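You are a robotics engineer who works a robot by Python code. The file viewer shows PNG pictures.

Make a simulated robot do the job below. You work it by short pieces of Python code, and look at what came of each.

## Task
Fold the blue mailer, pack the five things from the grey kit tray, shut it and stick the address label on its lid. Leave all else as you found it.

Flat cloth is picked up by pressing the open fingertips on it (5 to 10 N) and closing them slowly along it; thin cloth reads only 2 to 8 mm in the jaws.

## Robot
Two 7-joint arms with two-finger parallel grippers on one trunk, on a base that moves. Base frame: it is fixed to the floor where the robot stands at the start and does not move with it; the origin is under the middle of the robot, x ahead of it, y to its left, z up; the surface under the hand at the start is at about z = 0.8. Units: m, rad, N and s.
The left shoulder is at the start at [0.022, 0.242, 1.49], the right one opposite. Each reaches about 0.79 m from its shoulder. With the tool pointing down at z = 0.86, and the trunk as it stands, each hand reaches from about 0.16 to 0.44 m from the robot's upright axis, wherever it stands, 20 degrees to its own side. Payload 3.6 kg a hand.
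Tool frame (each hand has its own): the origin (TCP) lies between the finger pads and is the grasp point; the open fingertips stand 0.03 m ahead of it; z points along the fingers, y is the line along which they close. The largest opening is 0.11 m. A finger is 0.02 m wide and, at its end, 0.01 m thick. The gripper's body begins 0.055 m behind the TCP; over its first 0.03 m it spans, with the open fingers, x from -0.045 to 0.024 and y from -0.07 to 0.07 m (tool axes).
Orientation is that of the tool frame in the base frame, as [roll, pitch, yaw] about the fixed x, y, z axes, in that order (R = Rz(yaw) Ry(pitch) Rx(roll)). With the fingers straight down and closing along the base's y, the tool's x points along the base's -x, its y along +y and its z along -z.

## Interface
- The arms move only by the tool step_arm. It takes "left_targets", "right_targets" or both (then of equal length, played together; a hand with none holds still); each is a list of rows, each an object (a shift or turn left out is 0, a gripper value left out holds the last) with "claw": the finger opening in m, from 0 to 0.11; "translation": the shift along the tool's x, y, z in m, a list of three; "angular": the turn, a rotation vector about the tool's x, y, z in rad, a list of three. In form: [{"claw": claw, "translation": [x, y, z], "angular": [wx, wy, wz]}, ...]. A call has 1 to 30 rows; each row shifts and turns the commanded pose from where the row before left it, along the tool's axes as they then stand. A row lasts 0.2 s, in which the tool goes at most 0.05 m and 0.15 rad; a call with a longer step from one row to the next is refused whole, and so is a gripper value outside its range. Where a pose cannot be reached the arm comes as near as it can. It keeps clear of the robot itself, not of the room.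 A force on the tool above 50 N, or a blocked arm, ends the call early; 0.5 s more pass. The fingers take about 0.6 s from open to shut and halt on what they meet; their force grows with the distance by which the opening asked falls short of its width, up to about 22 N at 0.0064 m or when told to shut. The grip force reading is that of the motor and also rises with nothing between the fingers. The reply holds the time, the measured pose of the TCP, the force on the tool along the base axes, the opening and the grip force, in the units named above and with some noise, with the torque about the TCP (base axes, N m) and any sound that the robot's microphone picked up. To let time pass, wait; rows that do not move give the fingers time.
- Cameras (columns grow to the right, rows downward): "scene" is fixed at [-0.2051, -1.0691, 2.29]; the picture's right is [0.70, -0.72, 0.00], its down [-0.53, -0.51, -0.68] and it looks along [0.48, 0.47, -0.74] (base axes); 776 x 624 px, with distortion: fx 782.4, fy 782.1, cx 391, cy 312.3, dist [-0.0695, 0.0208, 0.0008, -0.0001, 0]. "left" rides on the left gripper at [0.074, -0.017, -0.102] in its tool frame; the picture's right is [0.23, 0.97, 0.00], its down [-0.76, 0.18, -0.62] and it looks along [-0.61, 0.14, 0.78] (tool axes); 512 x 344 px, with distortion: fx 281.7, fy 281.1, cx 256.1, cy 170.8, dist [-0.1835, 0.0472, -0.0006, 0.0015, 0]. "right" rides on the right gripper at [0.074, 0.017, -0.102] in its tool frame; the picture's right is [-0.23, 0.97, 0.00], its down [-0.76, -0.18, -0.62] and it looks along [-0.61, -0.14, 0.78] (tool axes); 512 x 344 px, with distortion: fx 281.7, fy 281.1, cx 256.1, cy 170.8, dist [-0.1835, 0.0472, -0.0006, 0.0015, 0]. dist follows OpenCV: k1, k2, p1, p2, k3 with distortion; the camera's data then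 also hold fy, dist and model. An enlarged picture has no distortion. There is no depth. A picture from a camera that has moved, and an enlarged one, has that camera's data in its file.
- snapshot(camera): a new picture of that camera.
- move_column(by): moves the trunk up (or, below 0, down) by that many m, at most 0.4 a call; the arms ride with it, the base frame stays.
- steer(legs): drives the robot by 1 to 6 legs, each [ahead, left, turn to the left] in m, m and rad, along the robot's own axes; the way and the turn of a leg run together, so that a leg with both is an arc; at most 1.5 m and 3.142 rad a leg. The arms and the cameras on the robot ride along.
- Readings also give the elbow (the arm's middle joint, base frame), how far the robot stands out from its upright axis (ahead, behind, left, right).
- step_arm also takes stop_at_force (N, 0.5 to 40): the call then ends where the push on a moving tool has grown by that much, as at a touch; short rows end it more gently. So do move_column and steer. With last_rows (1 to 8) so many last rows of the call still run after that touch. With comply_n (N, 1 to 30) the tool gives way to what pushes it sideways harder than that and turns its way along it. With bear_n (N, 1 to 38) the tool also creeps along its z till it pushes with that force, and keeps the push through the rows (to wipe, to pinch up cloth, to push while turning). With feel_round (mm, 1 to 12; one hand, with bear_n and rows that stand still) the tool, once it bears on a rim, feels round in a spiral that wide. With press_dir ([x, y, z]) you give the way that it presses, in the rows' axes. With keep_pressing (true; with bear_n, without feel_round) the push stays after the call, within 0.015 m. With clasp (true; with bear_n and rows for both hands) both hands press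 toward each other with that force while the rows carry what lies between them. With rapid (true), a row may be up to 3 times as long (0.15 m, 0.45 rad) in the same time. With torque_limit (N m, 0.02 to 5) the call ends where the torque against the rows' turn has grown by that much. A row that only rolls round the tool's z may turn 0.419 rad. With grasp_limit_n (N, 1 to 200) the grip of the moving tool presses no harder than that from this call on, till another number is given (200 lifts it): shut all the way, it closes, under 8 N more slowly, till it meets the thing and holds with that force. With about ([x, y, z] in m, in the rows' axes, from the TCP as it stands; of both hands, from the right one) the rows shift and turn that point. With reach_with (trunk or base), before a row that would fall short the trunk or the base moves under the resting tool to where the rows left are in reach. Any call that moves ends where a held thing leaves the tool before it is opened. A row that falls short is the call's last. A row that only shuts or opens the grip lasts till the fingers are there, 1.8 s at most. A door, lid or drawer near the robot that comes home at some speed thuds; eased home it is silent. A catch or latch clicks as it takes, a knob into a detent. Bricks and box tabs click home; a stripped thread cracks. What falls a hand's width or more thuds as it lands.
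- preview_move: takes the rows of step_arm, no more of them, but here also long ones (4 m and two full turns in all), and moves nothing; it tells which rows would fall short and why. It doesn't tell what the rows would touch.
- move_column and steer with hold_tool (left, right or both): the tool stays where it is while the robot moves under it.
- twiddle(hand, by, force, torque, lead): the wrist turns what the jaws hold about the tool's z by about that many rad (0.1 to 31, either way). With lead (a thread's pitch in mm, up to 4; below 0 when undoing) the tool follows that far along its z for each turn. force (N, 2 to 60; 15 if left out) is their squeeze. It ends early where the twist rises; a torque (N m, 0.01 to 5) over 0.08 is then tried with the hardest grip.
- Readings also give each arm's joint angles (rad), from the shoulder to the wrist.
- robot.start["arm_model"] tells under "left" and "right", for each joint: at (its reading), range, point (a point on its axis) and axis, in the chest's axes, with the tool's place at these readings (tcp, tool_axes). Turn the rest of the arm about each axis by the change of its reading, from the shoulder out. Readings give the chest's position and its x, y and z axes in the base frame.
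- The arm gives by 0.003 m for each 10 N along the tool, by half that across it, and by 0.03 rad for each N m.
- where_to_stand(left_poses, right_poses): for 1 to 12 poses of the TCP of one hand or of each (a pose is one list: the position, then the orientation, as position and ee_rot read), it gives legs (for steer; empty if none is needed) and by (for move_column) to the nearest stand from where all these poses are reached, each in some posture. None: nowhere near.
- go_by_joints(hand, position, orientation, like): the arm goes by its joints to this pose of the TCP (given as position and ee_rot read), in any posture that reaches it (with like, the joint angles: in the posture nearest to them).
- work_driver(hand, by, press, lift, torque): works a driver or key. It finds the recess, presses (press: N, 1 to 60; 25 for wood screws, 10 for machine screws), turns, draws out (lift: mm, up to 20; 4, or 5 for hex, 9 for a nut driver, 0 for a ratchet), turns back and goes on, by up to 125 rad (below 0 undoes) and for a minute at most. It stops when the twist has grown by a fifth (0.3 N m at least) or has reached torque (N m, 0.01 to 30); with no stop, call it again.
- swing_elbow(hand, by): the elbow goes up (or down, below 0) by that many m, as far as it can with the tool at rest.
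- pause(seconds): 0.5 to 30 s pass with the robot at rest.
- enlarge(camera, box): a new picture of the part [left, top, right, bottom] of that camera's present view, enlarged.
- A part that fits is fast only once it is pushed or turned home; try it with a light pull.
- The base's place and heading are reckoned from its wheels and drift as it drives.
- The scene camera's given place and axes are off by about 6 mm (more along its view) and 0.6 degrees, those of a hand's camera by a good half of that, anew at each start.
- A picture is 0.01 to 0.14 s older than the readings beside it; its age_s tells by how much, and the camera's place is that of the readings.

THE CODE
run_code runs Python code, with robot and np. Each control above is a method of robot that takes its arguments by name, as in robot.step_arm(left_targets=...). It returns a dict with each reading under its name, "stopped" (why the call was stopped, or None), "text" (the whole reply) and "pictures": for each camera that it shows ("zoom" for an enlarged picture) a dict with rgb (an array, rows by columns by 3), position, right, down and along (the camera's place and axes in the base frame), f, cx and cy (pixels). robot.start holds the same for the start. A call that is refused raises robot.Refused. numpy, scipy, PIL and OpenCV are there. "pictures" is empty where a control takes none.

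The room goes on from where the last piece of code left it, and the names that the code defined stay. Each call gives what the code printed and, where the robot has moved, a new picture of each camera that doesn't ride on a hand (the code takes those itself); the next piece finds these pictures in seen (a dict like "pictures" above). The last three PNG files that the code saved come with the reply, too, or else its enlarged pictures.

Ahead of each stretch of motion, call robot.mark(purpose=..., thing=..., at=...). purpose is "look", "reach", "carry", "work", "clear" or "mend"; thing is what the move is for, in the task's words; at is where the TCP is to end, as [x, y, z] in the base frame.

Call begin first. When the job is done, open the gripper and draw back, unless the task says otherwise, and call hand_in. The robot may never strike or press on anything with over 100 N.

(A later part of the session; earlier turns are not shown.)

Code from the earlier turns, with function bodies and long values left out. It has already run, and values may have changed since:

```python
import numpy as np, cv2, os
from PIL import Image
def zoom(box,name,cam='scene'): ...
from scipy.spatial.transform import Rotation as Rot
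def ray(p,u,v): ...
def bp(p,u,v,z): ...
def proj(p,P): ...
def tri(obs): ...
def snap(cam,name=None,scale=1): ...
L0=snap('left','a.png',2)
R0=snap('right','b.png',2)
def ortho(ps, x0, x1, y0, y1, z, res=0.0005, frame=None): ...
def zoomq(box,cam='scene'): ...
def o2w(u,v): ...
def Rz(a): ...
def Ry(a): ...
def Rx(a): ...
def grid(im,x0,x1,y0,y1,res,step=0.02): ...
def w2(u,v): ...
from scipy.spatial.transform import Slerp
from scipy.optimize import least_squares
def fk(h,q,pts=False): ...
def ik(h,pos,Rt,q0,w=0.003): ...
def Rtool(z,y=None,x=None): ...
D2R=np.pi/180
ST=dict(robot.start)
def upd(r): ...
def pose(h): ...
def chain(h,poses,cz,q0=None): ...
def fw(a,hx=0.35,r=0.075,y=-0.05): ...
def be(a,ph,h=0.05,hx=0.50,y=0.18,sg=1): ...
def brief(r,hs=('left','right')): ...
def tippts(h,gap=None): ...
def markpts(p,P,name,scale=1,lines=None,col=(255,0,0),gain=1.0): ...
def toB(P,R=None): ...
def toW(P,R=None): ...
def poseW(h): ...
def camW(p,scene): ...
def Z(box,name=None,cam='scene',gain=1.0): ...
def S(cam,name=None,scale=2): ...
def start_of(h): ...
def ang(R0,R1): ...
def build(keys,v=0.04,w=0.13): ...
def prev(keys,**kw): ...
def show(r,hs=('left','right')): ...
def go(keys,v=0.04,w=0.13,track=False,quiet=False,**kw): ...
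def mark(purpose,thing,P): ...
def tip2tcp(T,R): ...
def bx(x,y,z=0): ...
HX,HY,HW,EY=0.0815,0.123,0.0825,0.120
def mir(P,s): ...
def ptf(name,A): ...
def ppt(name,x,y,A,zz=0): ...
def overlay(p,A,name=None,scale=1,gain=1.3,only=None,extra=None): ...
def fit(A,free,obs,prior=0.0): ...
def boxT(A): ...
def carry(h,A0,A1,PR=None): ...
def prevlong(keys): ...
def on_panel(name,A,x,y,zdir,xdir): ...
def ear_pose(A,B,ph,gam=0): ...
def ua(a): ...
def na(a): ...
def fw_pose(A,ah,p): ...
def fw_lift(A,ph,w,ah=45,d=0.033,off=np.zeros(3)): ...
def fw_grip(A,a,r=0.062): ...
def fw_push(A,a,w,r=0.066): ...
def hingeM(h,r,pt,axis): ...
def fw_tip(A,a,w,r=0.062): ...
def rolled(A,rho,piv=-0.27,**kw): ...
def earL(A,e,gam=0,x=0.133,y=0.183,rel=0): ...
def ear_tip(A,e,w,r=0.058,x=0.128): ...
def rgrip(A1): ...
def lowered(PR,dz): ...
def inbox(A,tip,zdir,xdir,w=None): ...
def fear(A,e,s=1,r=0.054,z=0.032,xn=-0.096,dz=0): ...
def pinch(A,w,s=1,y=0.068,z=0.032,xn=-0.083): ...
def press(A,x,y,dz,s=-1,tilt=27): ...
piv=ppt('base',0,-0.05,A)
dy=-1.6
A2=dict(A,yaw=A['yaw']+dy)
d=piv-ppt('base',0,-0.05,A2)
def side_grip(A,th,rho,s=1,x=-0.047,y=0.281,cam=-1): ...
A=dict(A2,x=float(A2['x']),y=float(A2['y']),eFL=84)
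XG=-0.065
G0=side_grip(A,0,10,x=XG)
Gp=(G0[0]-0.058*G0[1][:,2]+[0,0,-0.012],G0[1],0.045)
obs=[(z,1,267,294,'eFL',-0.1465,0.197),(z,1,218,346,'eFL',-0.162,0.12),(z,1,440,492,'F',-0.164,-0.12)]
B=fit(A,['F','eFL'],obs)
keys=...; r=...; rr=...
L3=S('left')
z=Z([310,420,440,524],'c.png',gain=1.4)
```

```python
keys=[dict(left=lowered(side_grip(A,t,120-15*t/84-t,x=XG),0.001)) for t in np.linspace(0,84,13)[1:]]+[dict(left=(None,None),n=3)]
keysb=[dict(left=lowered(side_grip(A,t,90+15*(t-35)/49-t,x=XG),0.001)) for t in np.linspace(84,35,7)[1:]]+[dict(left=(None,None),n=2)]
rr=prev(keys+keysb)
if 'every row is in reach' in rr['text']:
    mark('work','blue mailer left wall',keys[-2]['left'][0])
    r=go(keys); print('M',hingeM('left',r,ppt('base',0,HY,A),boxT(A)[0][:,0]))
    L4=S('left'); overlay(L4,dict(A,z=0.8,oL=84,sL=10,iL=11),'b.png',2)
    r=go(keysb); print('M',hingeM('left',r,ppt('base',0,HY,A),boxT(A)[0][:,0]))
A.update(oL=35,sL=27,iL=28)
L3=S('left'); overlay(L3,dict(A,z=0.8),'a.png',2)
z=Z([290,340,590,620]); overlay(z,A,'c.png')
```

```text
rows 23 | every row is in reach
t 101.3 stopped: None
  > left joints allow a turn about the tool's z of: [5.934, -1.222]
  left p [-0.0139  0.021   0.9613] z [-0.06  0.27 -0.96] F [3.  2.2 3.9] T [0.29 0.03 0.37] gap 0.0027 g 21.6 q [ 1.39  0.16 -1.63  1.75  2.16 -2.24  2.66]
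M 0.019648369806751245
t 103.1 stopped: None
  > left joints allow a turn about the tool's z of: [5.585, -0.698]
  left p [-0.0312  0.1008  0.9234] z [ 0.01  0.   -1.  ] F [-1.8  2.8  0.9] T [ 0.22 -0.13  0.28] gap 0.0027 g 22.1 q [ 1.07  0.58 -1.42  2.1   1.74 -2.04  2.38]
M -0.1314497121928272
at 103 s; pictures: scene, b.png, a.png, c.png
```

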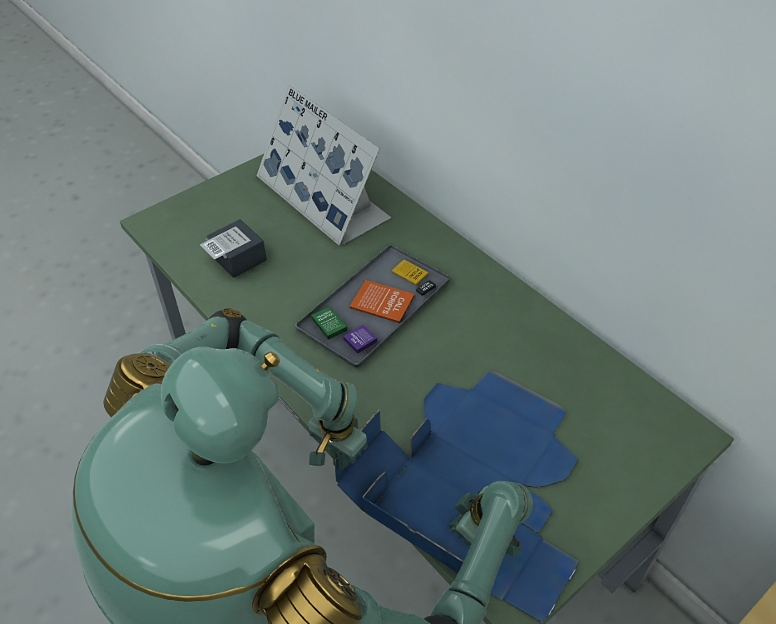

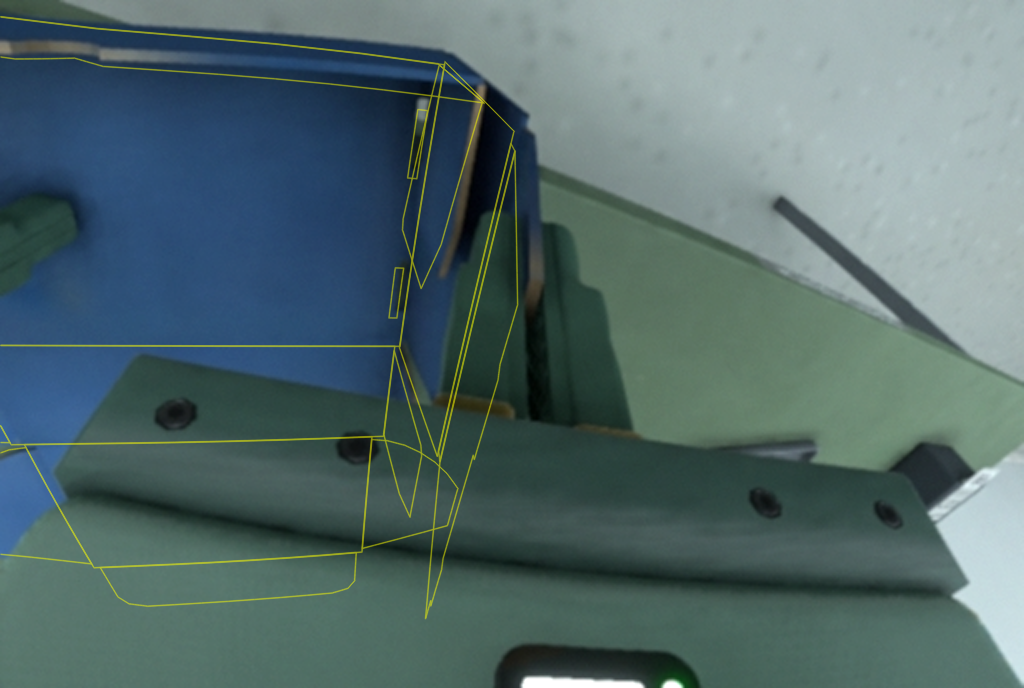

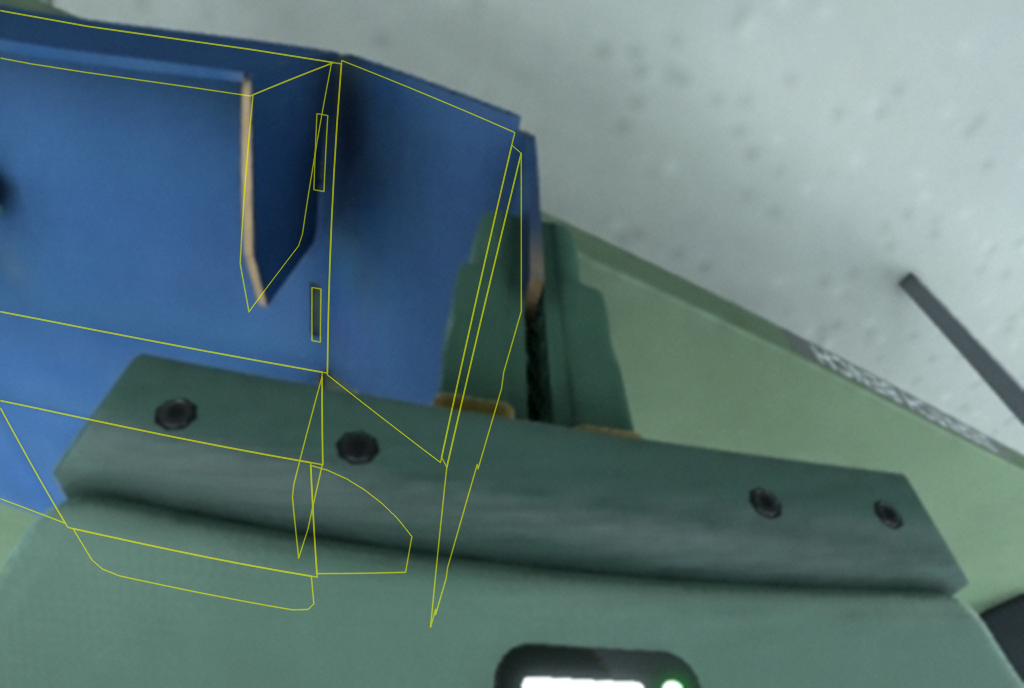

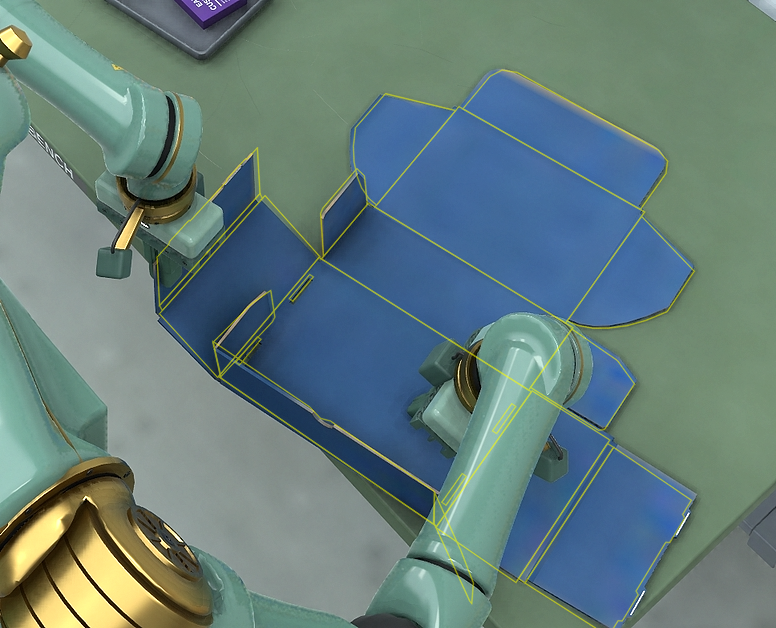

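```python
GL=poseW('left'); AgL=dict(A)
def lgrip(A1): return carry('left',AgL,A1,GL)
def pitched(A,p):
    a=dict(A,pitch=-p); d=Rz(a['yaw']*D2R)@(np.array([-HX,0,0])-Ry(-p*D2R)@np.array([-HX,0,0]))
    a['x']+=d[0];a['y']+=d[1];a['z']+=d[2]; return a
def earR(A,B,e,gam=20,x=0.137,y=-0.182):
    a=dict(A,B=B,eBR=e); g=gam*D2R
    return on_panel('eBR',a,x,y,[-np.sin(g),np.cos(g),0],[1,0,0])
Pr,Rr=poseW('right')
for c,yy,yaw in ((0.08,-0.02,-22),(0.08,0.0,-25),(0.09,-0.02,-25)):
    An=dict(A,x=c,y=yy,yaw=yaw); Ap=pitched(An,17)
    E0=lowered(earR(Ap,0,20),-0.015)
    Rpre=(E0[0]-0.06*E0[1][:,2],E0[1],0.05)
    keys=[dict(right=(Pr+[0,0,0.09],Rr)),dict(left=lgrip(An),right=(Rpre[0]+[0,0,0.07],Rpre[1])),dict(left=lgrip(Ap),right=Rpre),dict(right=E0),dict(left=lgrip(An),right=earR(An,25,30))]+[dict(right=earR(An,b,30)) for b in (45,70,89)]+[dict(left=side_grip(An,89,20,x=XG))]
    print(c,yy,yaw,E0[0]); prevlong(keys)
```

```text
0.08 -0.02 -22 [ 0.1258 -0.2311  0.8703]
rows 9 | right hand would fall short: row 7, 8, 9 (row 7: joint 7 at its end (1 is at the shoulder); short by 0.03 m and 0.489 rad; another posture of the arm reaches the last pose; with reach_with the robot looks for a place from which the rows are in reach)
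0.08 0.0 -25 [ 0.1147 -0.2132  0.8703]
rows 9 | every row is in reach
0.09 -0.02 -25 [ 0.1247 -0.2332  0.8703]
rows 9 | right hand would fall short: row 7, 8, 9 (row 7: joint 7 at its end (1 is at the shoulder); short by 0.028 m and 0.454 rad; another posture of the arm reaches the last pose; with reach_with the robot looks for a place from which the rows are in reach)
at 103 s; pictures: scene
```

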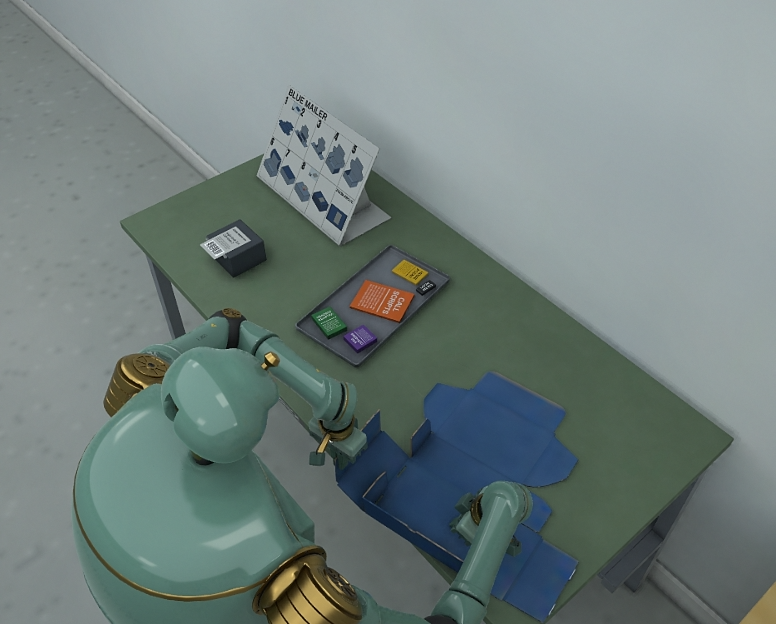

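```python
def toChest(P,R):
    Pb,Rb=toB(P,R); Rc=np.array(ST['chest axes']).T
    return Rc.T@(Pb-np.array(ST['chest position'])),Rc.T@Rb
def chainW(h,poses,q0=None,verbose=True):
    q=np.array(ST[h+'_joint angles'] if q0 is None else q0,float); p0,R0=fk(h,q); Rc=np.array(ST['chest axes']).T; out=[]
    for PR in poses:
        P,R=toChest(PR[0],PR[1])
        sl=Slerp([0,1],Rot.from_matrix([R0,R])); n=int(max(2,np.linalg.norm(P-p0)/0.06,ang(R0,R)/0.25))+1
        for s in np.linspace(0,1,n)[1:]: q,ep,er=ik(h,p0+(P-p0)*s,sl(s).as_matrix(),q)
        p0,R0=P,R; el=fk(h,q,True)[2]; w=lambda v: np.round(toW(Rc@v+ST['chest position']),2)
        if verbose: print(h,'err %.3f %.2f'%(ep,er),'q',np.round(q,2),'elbow',w(el[3]),'wrist',w(el[5]))
        out.append((q,ep,er))
    return out
An=dict(A,x=0.08,y=0.0,yaw=-25); Ap=pitched(An,17)
for e,g in ((30,20),(50,20),(50,30)):
    E0=lowered(earR(Ap,0,20,g),-0.015)
    print(e,g); chainW('right',[E0]+[earR(An,b,e,g) for b in (25,55,89)])
for e,g,c,yy,yaw in ((30,20,0.08,0,-25),(45,20,0.08,0,-25),(60,20,0.08,0,-25),(45,28,0.075,0.0,-27),(45,20,0.08,0.02,-25),(45,20,0.08,-0.02,-25)):
    An=dict(A,x=c,y=yy,yaw=yaw); Ap=pitched(An,17)
    E0=lowered(earR(Ap,0,20,g),-0.015); Rpre=(E0[0]-0.06*E0[1][:,2],E0[1],0.05)
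    keys=[dict(right=(Pr+[0,0,0.09],Rr)),dict(left=lgrip(An),right=(Rpre[0]+[0,0,0.07],Rpre[1])),dict(left=lgrip(Ap),right=Rpre),dict(right=E0),dict(left=lgrip(An),right=earR(An,25,e,g))]+[dict(right=earR(An,b,e,g)) for b in (45,70,89)]
    print(e,g,c,yy,yaw); prevlong(keys)
```

```text
30 20
right err 0.000 0.00 q [ 0.42  0.32 -0.01  1.21  2.03 -1.81 -2.75] elbow [-0.2  -0.34  0.98] wrist [ 0.08 -0.38  0.95]
right err 0.000 0.00 q [ 0.34  0.3  -0.02  1.38  1.74 -1.67 -2.74] elbow [-0.22 -0.34  0.97] wrist [ 0.07 -0.36  0.96]
right err 0.001 0.00 q [ 0.42  0.9  -0.88  1.76  1.45 -0.45 -2.97] elbow [-0.24 -0.48  1.06] wrist [-0.01 -0.32  0.97]
right err 0.000 0.00 q [-0.01  0.71 -0.57  1.87  0.47 -0.19 -2.97] elbow [-0.32 -0.44  1.01] wrist [-0.09 -0.28  0.92]
50 20
right err 0.000 0.00 q [ 0.42  0.32 -0.01  1.21  2.03 -1.81 -2.75] elbow [-0.2  -0.34  0.98] wrist [ 0.08 -0.38  0.95]
right err 0.000 0.00 q [ 0.36  0.31 -0.16  1.62  1.41 -1.74 -2.24] elbow [-0.22 -0.33  0.97] wrist [ 0.07 -0.3   1.02]
right err 0.000 0.00 q [ 0.04  0.26 -0.18  1.98  0.84 -1.29 -2.55] elbow [-0.31 -0.32  0.95] wrist [-0.04 -0.25  1.01]
right err 0.000 0.00 q [-0.26  0.16 -0.25  1.96  0.12 -0.42 -2.97] elbow [-0.4  -0.29  0.95] wrist [-0.13 -0.21  0.93]
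50 30
right err 0.000 0.00 q [ 0.55  0.32 -0.05  1.03  2.11 -2.04 -2.68] elbow [-0.17 -0.34  1.  ] wrist [ 0.12 -0.38  0.95]
right err 0.000 0.00 q [ 0.47  0.32 -0.21  1.47  1.59 -1.92 -2.19] elbow [-0.19 -0.34  0.99] wrist [ 0.1  -0.3   1.02]
right err 0.000 0.00 q [ 0.14  0.3  -0.21  1.94  1.02 -1.54 -2.43] elbow [-0.28 -0.33  0.96] wrist [-0.01 -0.25  1.02]
right err 0.000 0.00 q [-0.2   0.23 -0.31  2.03  0.17 -0.76 -2.75] elbow [-0.38 -0.31  0.95] wrist [-0.11 -0.2   0.96]
30 20 0.08 0 -25
rows 8 | every row is in reach
45 20 0.08 0 -25
rows 8 | every row is in reach
60 20 0.08 0 -25
rows 8 | every row is in reach
45 28 0.075 0.0 -27
rows 8 | every row is in reach
45 20 0.08 0.02 -25
rows 8 | every row is in reach
45 20 0.08 -0.02 -25
rows 8 | every row is in reach
at 103 s; pictures: scene
```

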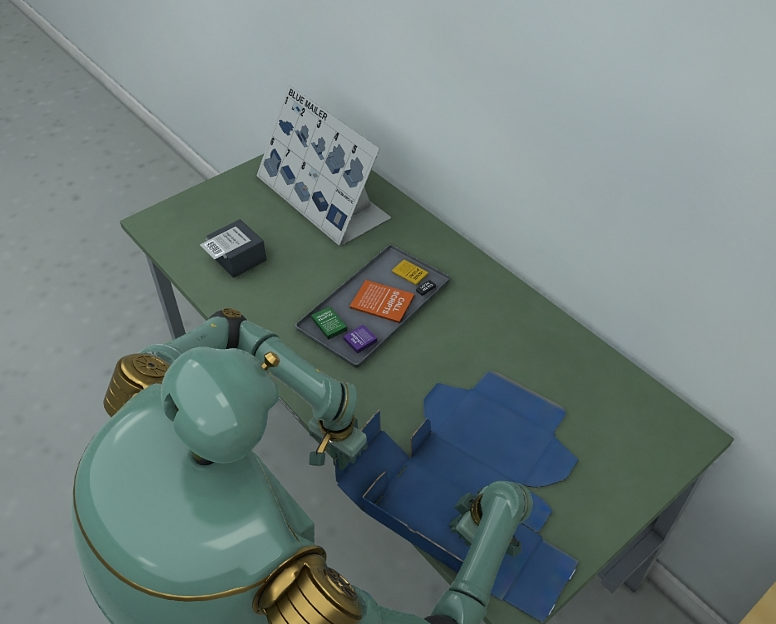

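```python
GAM=26
An=dict(A,x=0.08,y=0.0,yaw=-26); Ap=pitched(An,17)
E0=lowered(earR(Ap,0,20,GAM),-0.012); Rpre=(E0[0]-0.065*E0[1][:,2],E0[1],0.055)
Pr,Rr=poseW('right')
Rm=Slerp([0,1],Rot.from_matrix([Rr,E0[1]]))
def mixA(A0,A1,s): return {k:(A0.get(k,0)*(1-s)+A1.get(k,0)*s) for k in set(A0)|set(A1)}
keys=[dict(right=(Pr+[0,0,0.015],Rr)),dict(right=(Pr+[0.0,-0.01,0.075],Rr),n=2),
      dict(left=lgrip(mixA(A,An,0.25)),right=(Pr+[0.005,-0.05,0.11],Rm(0.25).as_matrix())),
      dict(left=lgrip(mixA(A,An,0.5)),right=(Pr+[0.01,-0.09,0.115],Rm(0.5).as_matrix(),0.03)),
      dict(left=lgrip(mixA(A,An,0.75)),right=(Rpre[0]+[-0.005,0.01,0.045],Rm(0.75).as_matrix(),0.05)),
      dict(left=lgrip(pitched(An,3)),right=(Rpre[0]+[0,0,0.015],Rpre[1],0.055)),
      dict(left=lgrip(pitched(An,10)),n=2),dict(left=lgrip(Ap),right=Rpre,n=3),dict(left=(None,None),n=2)]
rr=prev(keys)
if 'every row is in reach' in rr['text']:
    mark('carry','blue mailer',lgrip(Ap)[0])
    r=go(keys)
    R3=S('right'); overlay(R3,dict(Ap,z=Ap['z']-0.002),'a.png',2)
    z=Z([290,340,590,620]); overlay(z,Ap,'c.png')
```

```text
rows 26 | every row is in reach
t 108.8 stopped: None
  > left joints allow a turn about the tool's z of: [4.014, -2.094]
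  > right joints allow a turn about the tool's z of: [6.109, -0.698]
  left p [0.0786 0.2165 0.9192] z [ 0.26 -0.14 -0.96] F [ 0.7  0.3 -0.4] T [0.06 0.11 0.02] gap 0.0026 g 22.5 q [ 0.83  0.88 -1.03  1.97  1.41 -1.61  0.97]
  right p [ 0.107  -0.2734  0.8951] z [ 0.07  0.9  -0.42] F [ 0.4 -0.1 -0.4] T [-0.    0.01  0.01] gap 0.0551 g 0.0 q [ 0.49  0.35  0.16  1.14  2.17 -2.21 -2.55]
at 109 s; pictures: scene, a.png, c.png
```

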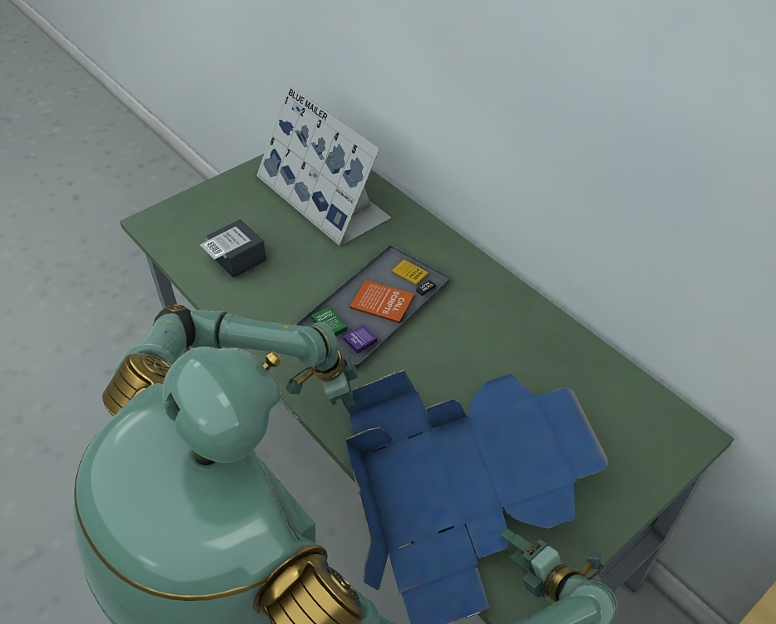

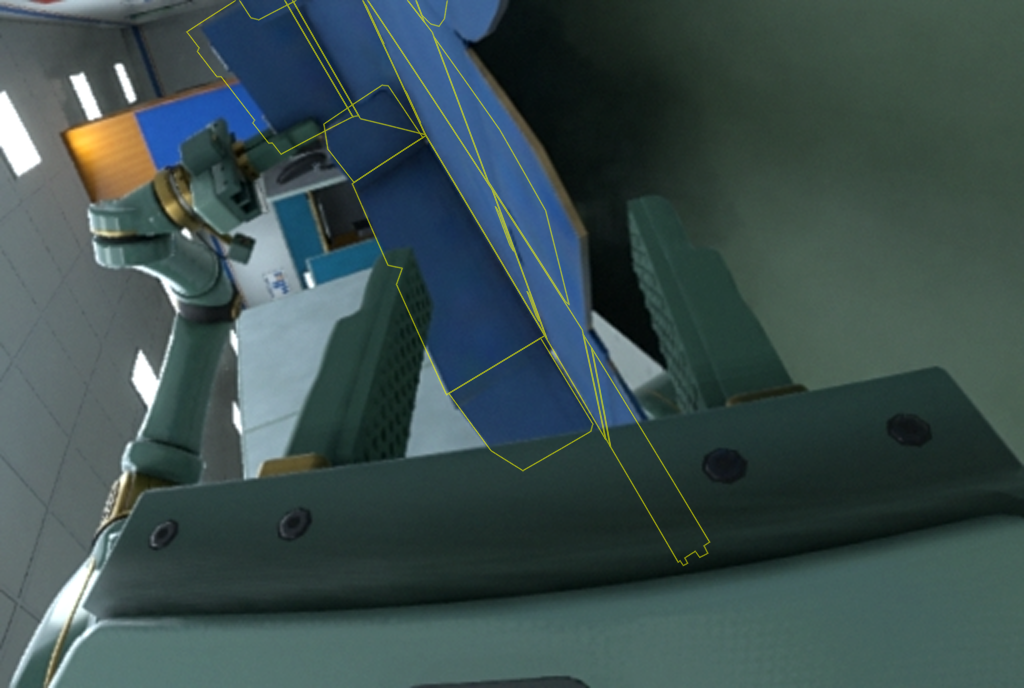

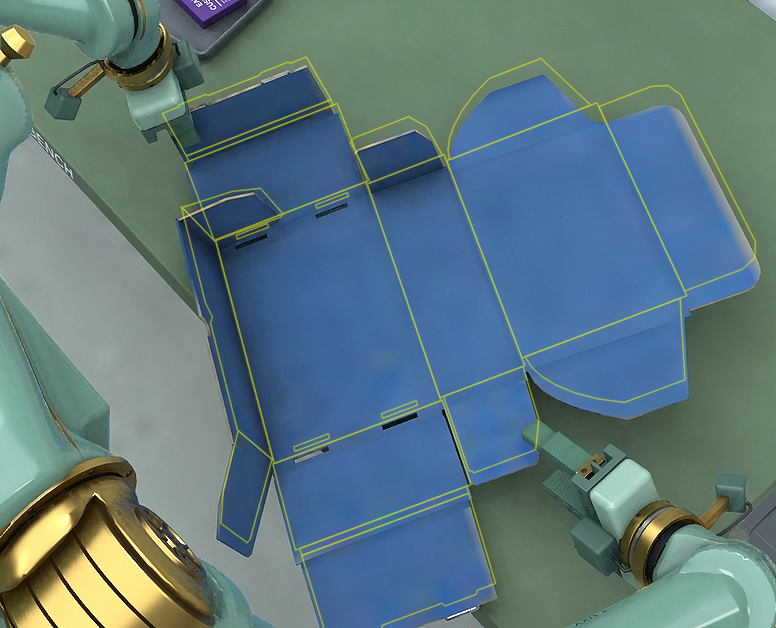

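```python
obs=[(z,1,252,241,'base',-0.043,0.1168),(z,1,332,211,'base',0.043,0.1168),(z,1,311,453,'base',-0.043,-0.1168),(z,1,400,421,'base',0.043,-0.1168),(z,1,538,464,'eBR',0.1465,-0.197),(z,1,525,369,'B',0.164,-0.12),(z,1,497,598,'iR',0.0755,-0.2935),
     (R3,2,583,236,'eBR',0.1465,-0.197),(R3,2,545,170,'eBR',0.1585,-0.172),(R3,2,466,44,'eBR',0.162,-0.12),(R3,2,426,137,'base',-HX,0.12)]
Aq=fit(dict(Ap,roll=0),['x','y','z','yaw','pitch','roll','B'],obs,prior=0.05)
overlay(R3,Aq,'a.png',2); overlay(z,Aq,'c.png')
E0=earR(Aq,Aq['B'],15,GAM); print(E0[0],poseW('right')[0])
Pr,Rr=poseW('right'); print('in tool',Rr.T@(E0[0]-Pr),ang(Rr,E0[1])/D2R)
```

```text
{'x': 0.073, 'y': -0.0049, 'z': 0.8191, 'yaw': -26.449, 'pitch': -14.513, 'roll': 0.6588, 'B': 5.3492} res mm [ 1.  -2.2  2.  -0.6  0.2 -0.2  0.   0.9 -2.3 -0.5  0.2  8.7 -1.5  0.5 -0.6 -2.4 -3.9 -7.  -2.7  2.1  2.   3. ]
[ 0.1059 -0.2227  0.8705] [ 0.107  -0.2734  0.8951]
in tool [-0.0051  0.0003  0.0561] 6.309741050373859
at 109 s; pictures: a.png, c.png
```

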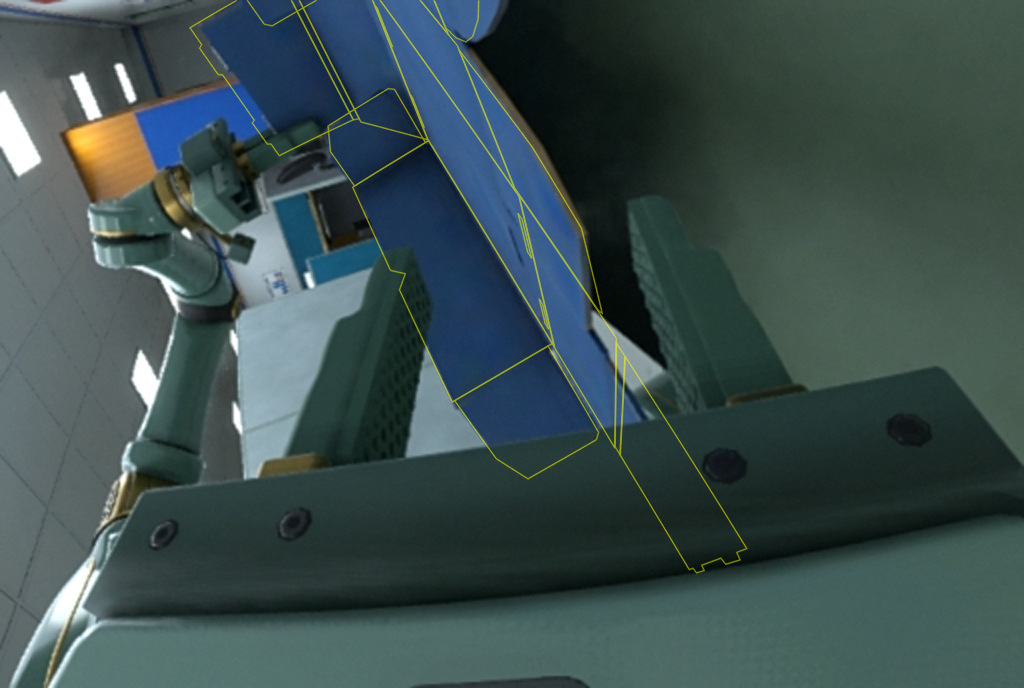

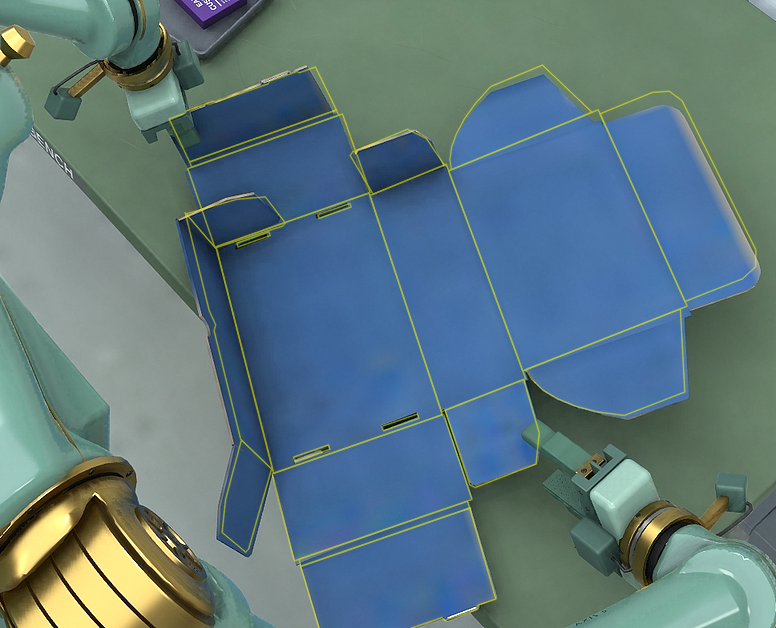

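```python
obs2=[o for i,o in enumerate(obs) if i not in (5,9)]+[(R3,2,589,326,'eBR',0.089,-0.197)]
Aq=fit(dict(Ap,roll=0,B=-1),['x','y','z','yaw','pitch','roll'],obs2,prior=0.05)
overlay(R3,Aq,'a.png',2)
E0=earR(Aq,Aq['B'],15,GAM); print(E0[0],'in tool',Rr.T@(E0[0]-Pr),ang(Rr,E0[1])/D2R)
```

```text
{'x': 0.0715, 'y': -0.0068, 'z': 0.8228, 'yaw': -26.6507, 'pitch': -15.8017, 'roll': 0.2196} res mm [ 1.9 -1.5  2.6 -0.7 -0.   0.4 -0.3  0.9 -1.4  1.6 -2.3  0.7 -0.5  0.2 -2.8 -5.2  1.7  4.   0.4  0.2]
[ 0.1054 -0.2254  0.8731] in tool [-0.0052 -0.0009  0.0525] 5.574202230708762
at 109 s; pictures: a.png
```

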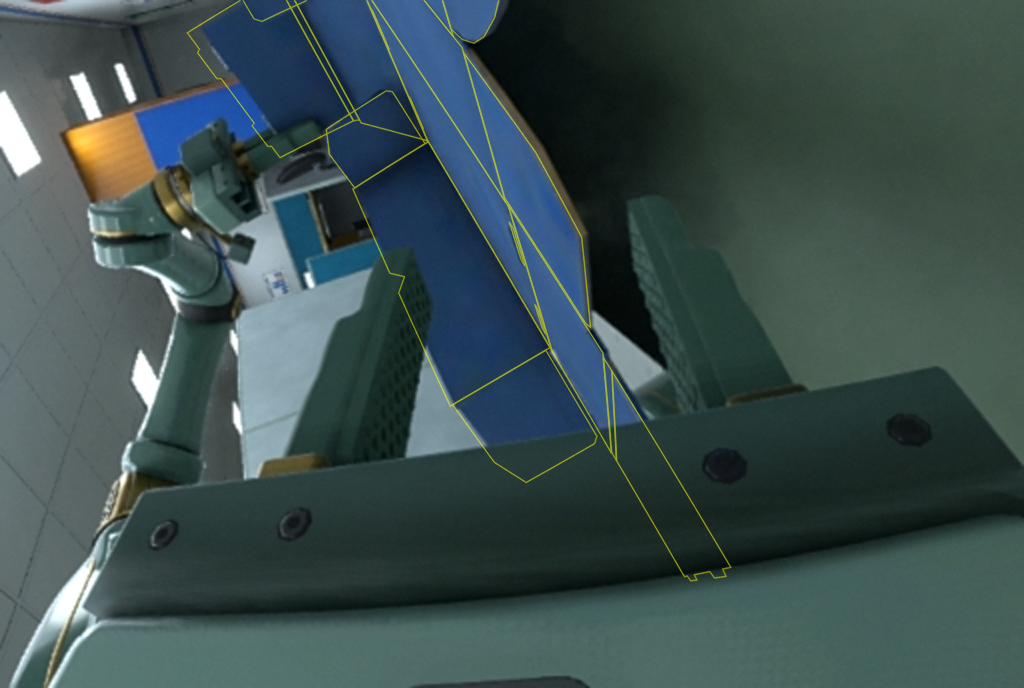

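```python
E0=earR(Aq,-1,10,GAM)
mark('reach','blue mailer back right ear',E0[0])
r=go([dict(right=(E0[0]-0.02*E0[1][:,2],E0[1],0.045),n=3),dict(right=E0+(0.03,),n=2),dict(right=(None,None,0.0),n=3),dict(right=(None,None),n=1)])
Af2=dict(An,x=0.0755,y=-0.005,yaw=-26.4,z=0.802,pitch=0,roll=0)
if r['right_finger_gap']>0.0012:
    keys=[]
    for s in np.linspace(0,1,13)[1:]:
        u=min(1,s*1.6); a=mixA(Aq,Af2,u)
        keys.append(dict(left=lgrip(pitched(An,17*(1-u))),right=lowered(earR(a,-1+49*s,10+28*min(1,s*1.3),GAM),0.001)))
    keys.append(dict(right=(None,None),n=3))
    rr=prev(keys)
    if 'every row is in reach' in rr['text']:
        mark('work','blue mailer back wall',keys[-2]['right'][0])
        r=go(keys)
A=dict(Af2,B=48,eBR=38)
R3=S('right'); overlay(R3,dict(A,z=0.8),'a.png',2)
z=Z([290,340,590,620]); overlay(z,A,'c.png')
```

```text
t 111.8 stopped: None
  > right joints allow a turn about the tool's z of: [6.109, -0.524]
  right p [ 0.1068 -0.2256  0.8683] z [ 0.05  0.96 -0.26] F [ 0.4 -0.8  1.1] T [ 0.11 -0.03 -0.01] gap 0.0024 g 22.0 q [ 0.52  0.24  0.19  0.97  2.18 -2.19 -2.73]
rows 15 | every row is in reach
t 114.9 stopped: None
  > left joints allow a turn about the tool's z of: [4.014, -1.92]
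  > right joints allow a turn about the tool's z of: [1.222, -0.349]
  left p [0.1051 0.2038 0.9234] z [ 0.01 -0.01 -1.  ] F [-0.3 -2.  -1. ] T [-0.11  0.07  0.03] gap 0.0026 g 22.2 q [ 1.05  0.68 -1.15  1.67  1.74 -1.96  1.06]
  right p [ 0.0808 -0.1974  0.8693] z [ 0.42  0.59 -0.69] F [-0.8  0.5  2.5] T [ 0.48  0.2  -0.07] gap 0.0025 g 21.7 q [ 0.13  0.07  0.14  1.83  1.3  -1.74 -2.77]
at 115 s; pictures: scene, a.png, c.png
```

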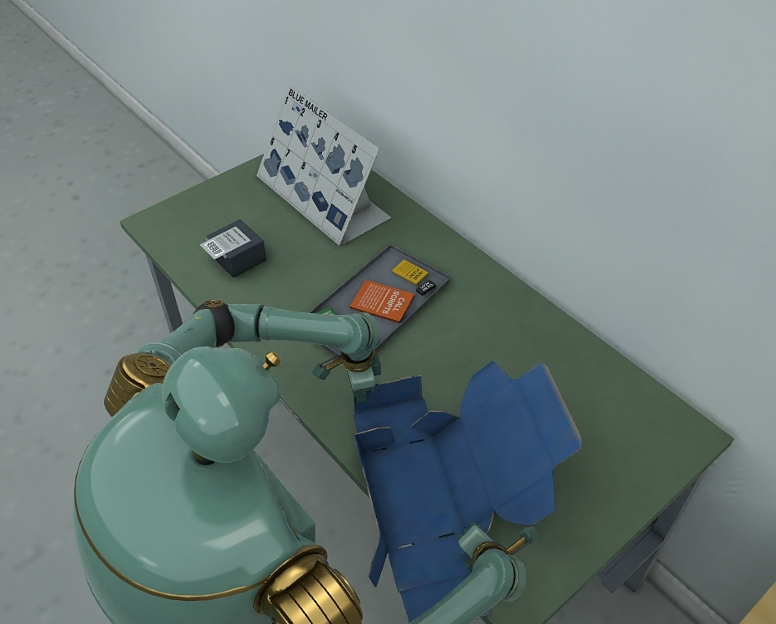

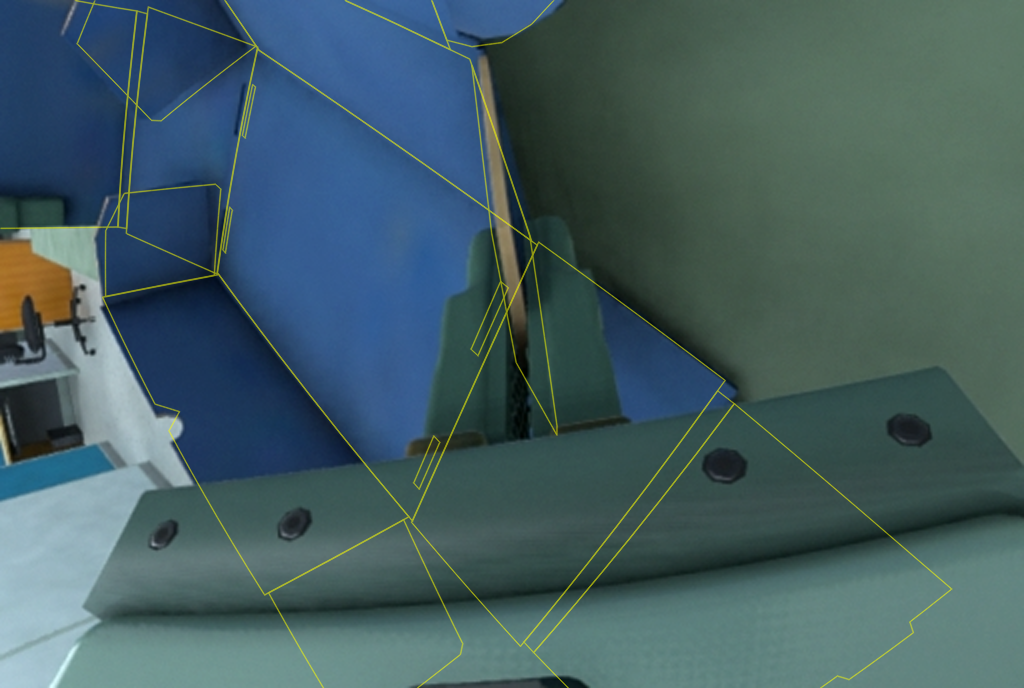

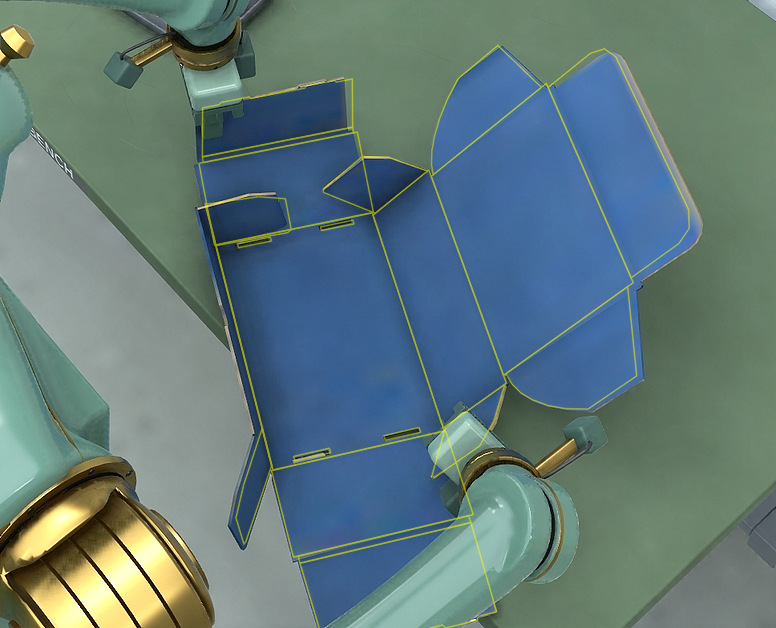

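```python
keys=[dict(right=lowered(earR(Af2,b,38+4*(b-48)/42,GAM),0.001)) for b in np.linspace(48,90,9)[1:]]+[dict(right=(None,None),n=3)]
rr=prev(keys)
if 'every row is in reach' in rr['text']:
    mark('work','blue mailer back wall',keys[-2]['right'][0])
    r=go(keys)
    A=dict(Af2,B=89,eBR=42)
R3=S('right'); overlay(R3,dict(A,z=0.8),'a.png',2)
L3=S('left'); overlay(L3,dict(A,z=0.8),'b.png',2)
z=Z([320,330,560,600]); overlay(z,A,'c.png')
```

```text
rows 11 | every row is in reach
t 117.4 stopped: None
  > right joints allow a turn about the tool's z of: [1.396, -2.443]
  right p [ 0.0388 -0.1724  0.859 ] z [ 0.84  0.34 -0.42] F [ 0.2 -0.2  2.7] T [ 0.53 -0.14  0.08] gap 0.0025 g 21.5 q [-0.24  0.32 -0.28  2.01  0.36 -0.54 -3.03]
at 117 s; pictures: scene, a.png, b.png, c.png
```

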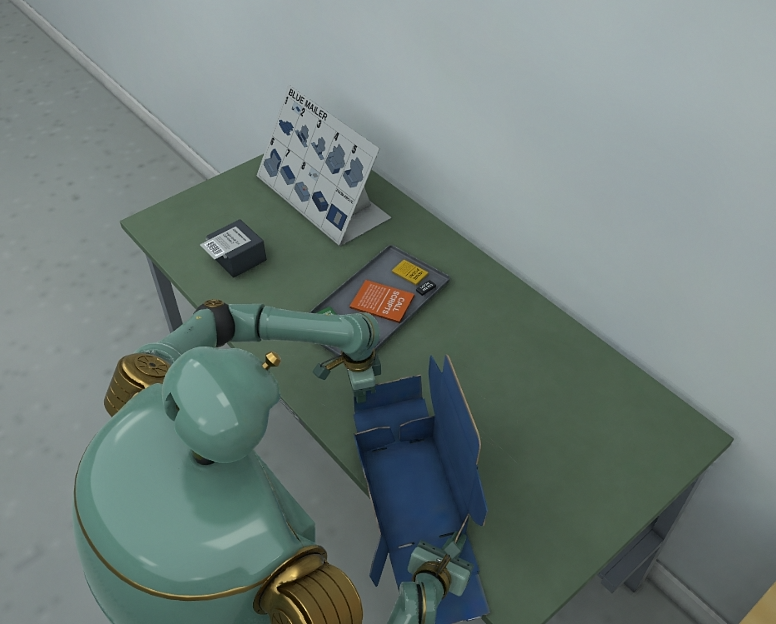

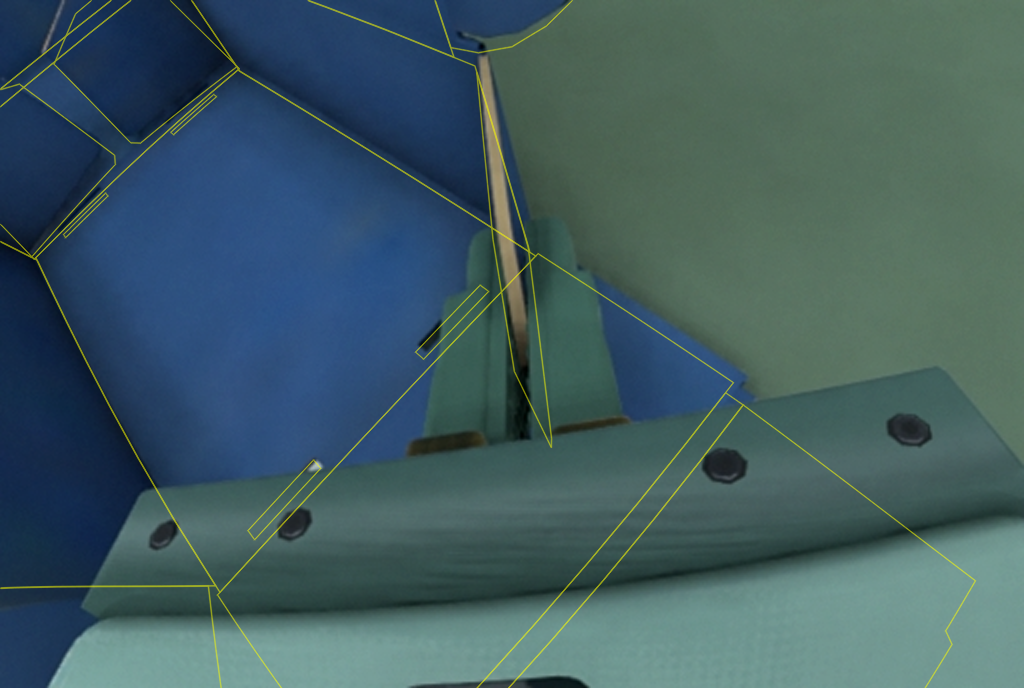

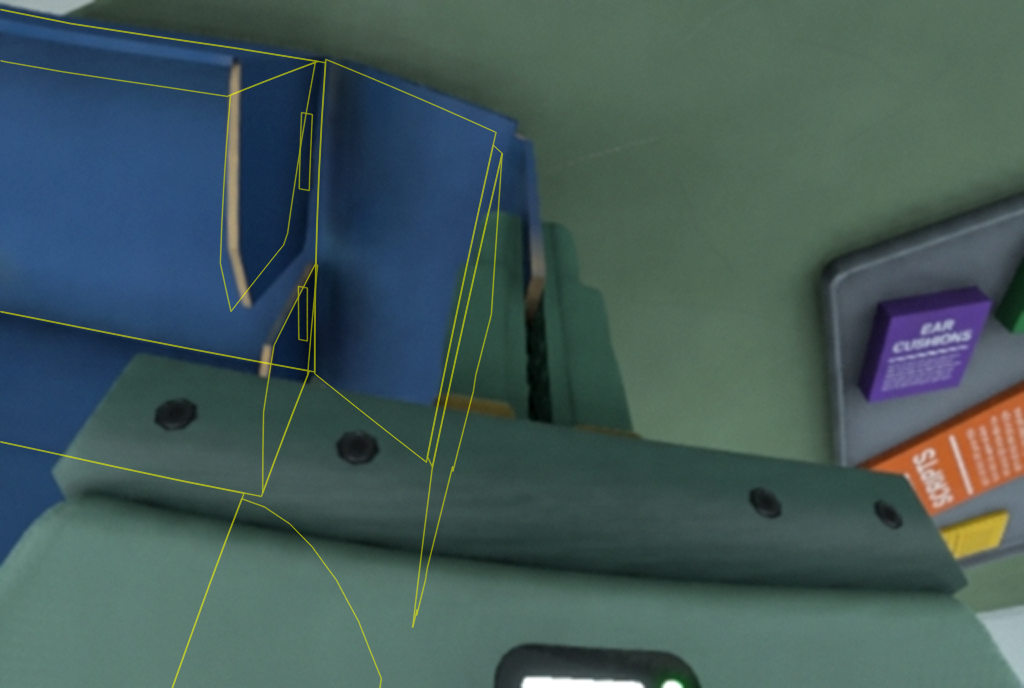

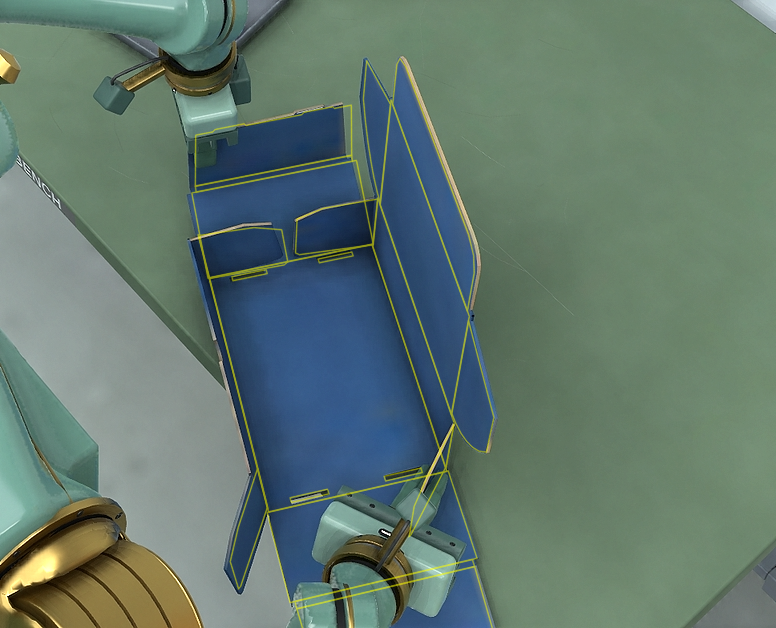

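```python
def tool_cam(h,p,st):
    P=np.array(st[h+'_position']); R=Rot.from_euler('xyz',st[h+'_ee_rot']).as_matrix(); q=dict(p)
    q['position']=R.T@(p['position']-P)
    for k in ('right','down','along'): q[k]=R.T@p[k]
    return q
tl=tool_cam('left',L0,robot.start); tr=tool_cam('right',R0,robot.start)
T=np.array([[0.01,-0.055,0.03],[-0.01,-0.055,0.03],[0.01,0.055,0.03],[-0.01,0.055,0.03],[0.01,0,0.03]])
print(tl['position'],(proj(tl,T)+.5)*2-.5); print(tr['position'],(proj(tr,T)+.5)*2-.5)
imL=cv2.resize(L0['rgb'],None,fx=2,fy=2,interpolation=cv2.INTER_CUBIC); imR=cv2.resize(R0['rgb'],None,fx=2,fy=2,interpolation=cv2.INTER_CUBIC)
tl_=[]
for im,c in ((imL,tl),(imR,tr)):
    uv=(proj(c,T)+.5)*2-.5; row=[]
    for k in (0,2):
        u,v=np.round(uv[k:k+2].mean(0)).astype(int); cr=np.clip(im[v-60:v+60,u-60:u+60]*2.0,0,255).astype(np.uint8); cr=cv2.resize(cr,None,fx=4,fy=4,interpolation=cv2.INTER_CUBIC)
        for a,b in uv[k:k+2]: cv2.circle(cr,(int((a-u+60.5)*4),int((b-v+60.5)*4)),3,(255,0,0),-1)
        row.append(cr)
    tl_.append(np.hstack(row))
Image.fromarray(np.vstack(tl_)).save('a.png')
```

```text
[ 0.074  -0.0168 -0.1017] [[308.4622 183.5137]
 [306.5473 250.8778]
 [713.3672 268.2608]
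 [684.8564 324.4332]
 [520.2849 224.9508]]
[ 0.0737  0.0175 -0.1026] [[312.389  265.2445]
 [340.6813 321.1136]
 [715.4906 179.666 ]
 [717.6163 247.1302]
 [503.6594 221.6283]]
at 117 s; pictures: a.png
```

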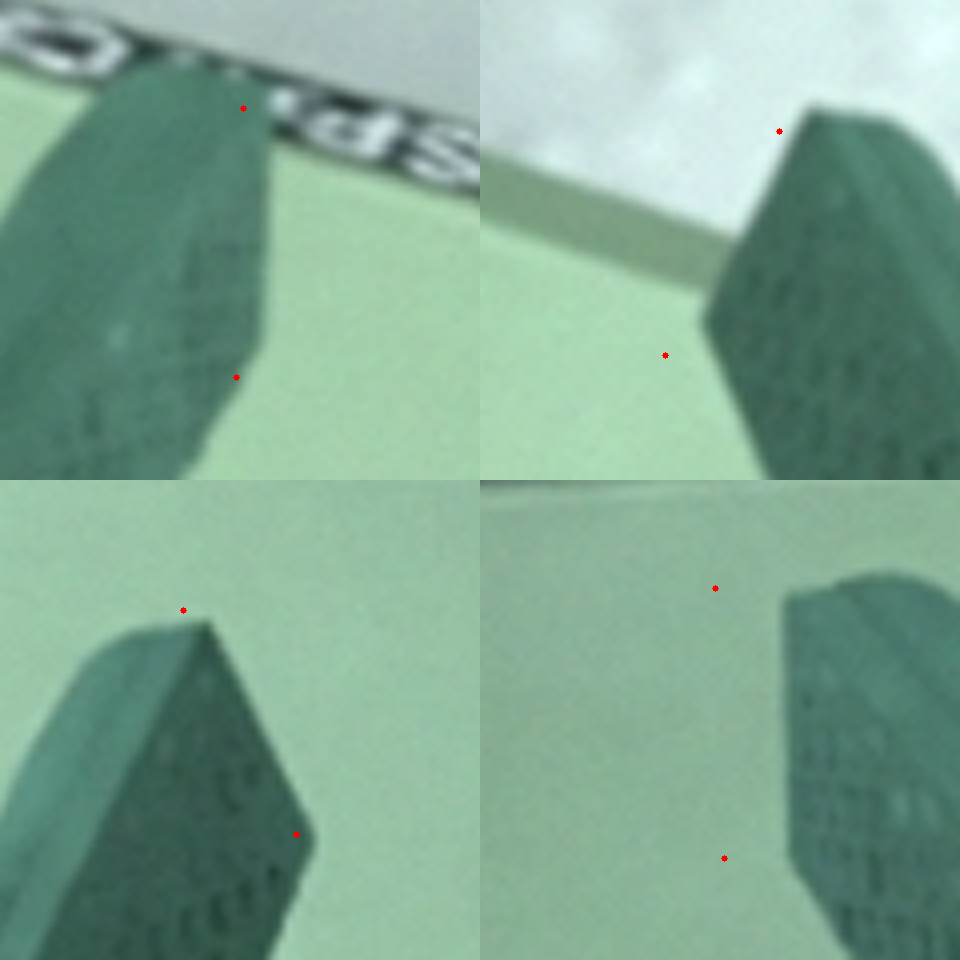

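```python
HC={}
for h,c,off in (('left',tl,[(7,-4.5),(6.5,-7),(7.5,-6),(9.5,-8)]),('right',tr,[(6,2.5),(5,1.5),(17,2),(16.5,-0.5)])):
    uv=proj(c,T[:4])+np.array(off)/2
    def f(d):
        q=dict(c); q['position']=c['position']+d[:3]/1000; Rr_=Rot.from_rotvec(d[3:]*D2R).as_matrix()
        for k in ('right','down','along'): q[k]=Rr_@c[k]
        return np.r_[(proj(q,T[:4])-uv).ravel()/0.6,d[:3]/3,d[3:]/0.3]
    s=least_squares(f,np.zeros(6)); HC[h]=s.x; print(h,s.x,np.round(f(s.x)[:8]*0.6,1))
def fixhand(p,h):
    P,R=poseW(h); q=dict(p); q['position']=p['position']+R@HC[h][:3]/1000; Rr_=Rot.from_rotvec(R@HC[h][3:]*D2R).as_matrix()
    for k in ('right','down','along'): q[k]=Rr_@p[k]
    return q
def S(cam,name=None,scale=2):
    p=camW(snap(cam,name,scale),cam=='scene'); return p if cam=='scene' else fixhand(p,cam)
def Z(box,name=None,cam='scene',gain=1.0):
    p=camW(zoomq(box,cam),cam=='scene')
    if name: Image.fromarray(np.clip(p['rgb']*gain,0,255).astype(np.uint8)).save(name)
    return p if cam=='scene' else fixhand(p,cam)
L3=S('left');R3=S('right')
obs=[(L3,2,236,62,'eFL',-0.162,0.12),(L3,2,233,246,'eFL',-0.1585,0.172),(L3,2,247,304,'eFL',-0.1465,0.197),(L3,2,264,346,'eBL',0.1465,0.197),(L3,2,517,123,'oL',-0.0828,0.206),(L3,2,322,60,'base',-HX,0.121),
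     (R3,2,484,55,'eBR',0.162,-0.12),(R3,2,745,377,'oR',0.0828,-0.206),(R3,2,237,70,'base',HX,0.12),(R3,2,34,256,'base',-HX,0.12),
     (z,1,251,276,'base',-0.043,0.1168),(z,1,310,497,'base',-0.043,-0.1168),(z,1,404,474,'base',0.043,-0.1168),(z,1,191,239,'eFL',-0.162,0.12),(z,1,249,474,'F',-0.164,-0.12),(z,1,473,315,'lid',0.323,-0.112)]
A=fit(dict(A,F=80,eFL=92),['x','y','z','yaw','F','B','eFL','eBL','oL'],obs,prior=0.02)
overlay(L3,A,'a.png',2); overlay(R3,A,'b.png',2)
```

```text
left [-1.7079 -1.4637 -0.3844 -0.0563 -0.1297  0.2846] [ 0.1 -0.9  0.2  0.7  0.4 -0.5 -0.8  0.8]
right [-0.7005 -3.1559  3.5995  0.0506 -0.0704  0.0012] [-0.2 -0.6  0.5  0.6 -0.  -1.  -0.4  1. ]
{'x': 0.0761, 'y': -0.0053, 'z': 0.8011, 'yaw': -26.1373, 'F': 78.2118, 'B': 88.3476, 'eFL': 90.0147, 'eBL': 89.8201, 'oL': 28.3853} res mm [-0.4 -1.  -0.2  0.2 -0.1  1.1  0.2 -1.  -0.2 -0.4  0.4 -1.   1.9  1.1  1.3  0.9  2.1 -2.1  0.3  1.9 -1.7 -0.7  0.3 -1.2 -0.  -0.1 -0.8 -0.6  0.1 -3.2  0.2
  0. ]
at 117 s; pictures: a.png, b.png
```

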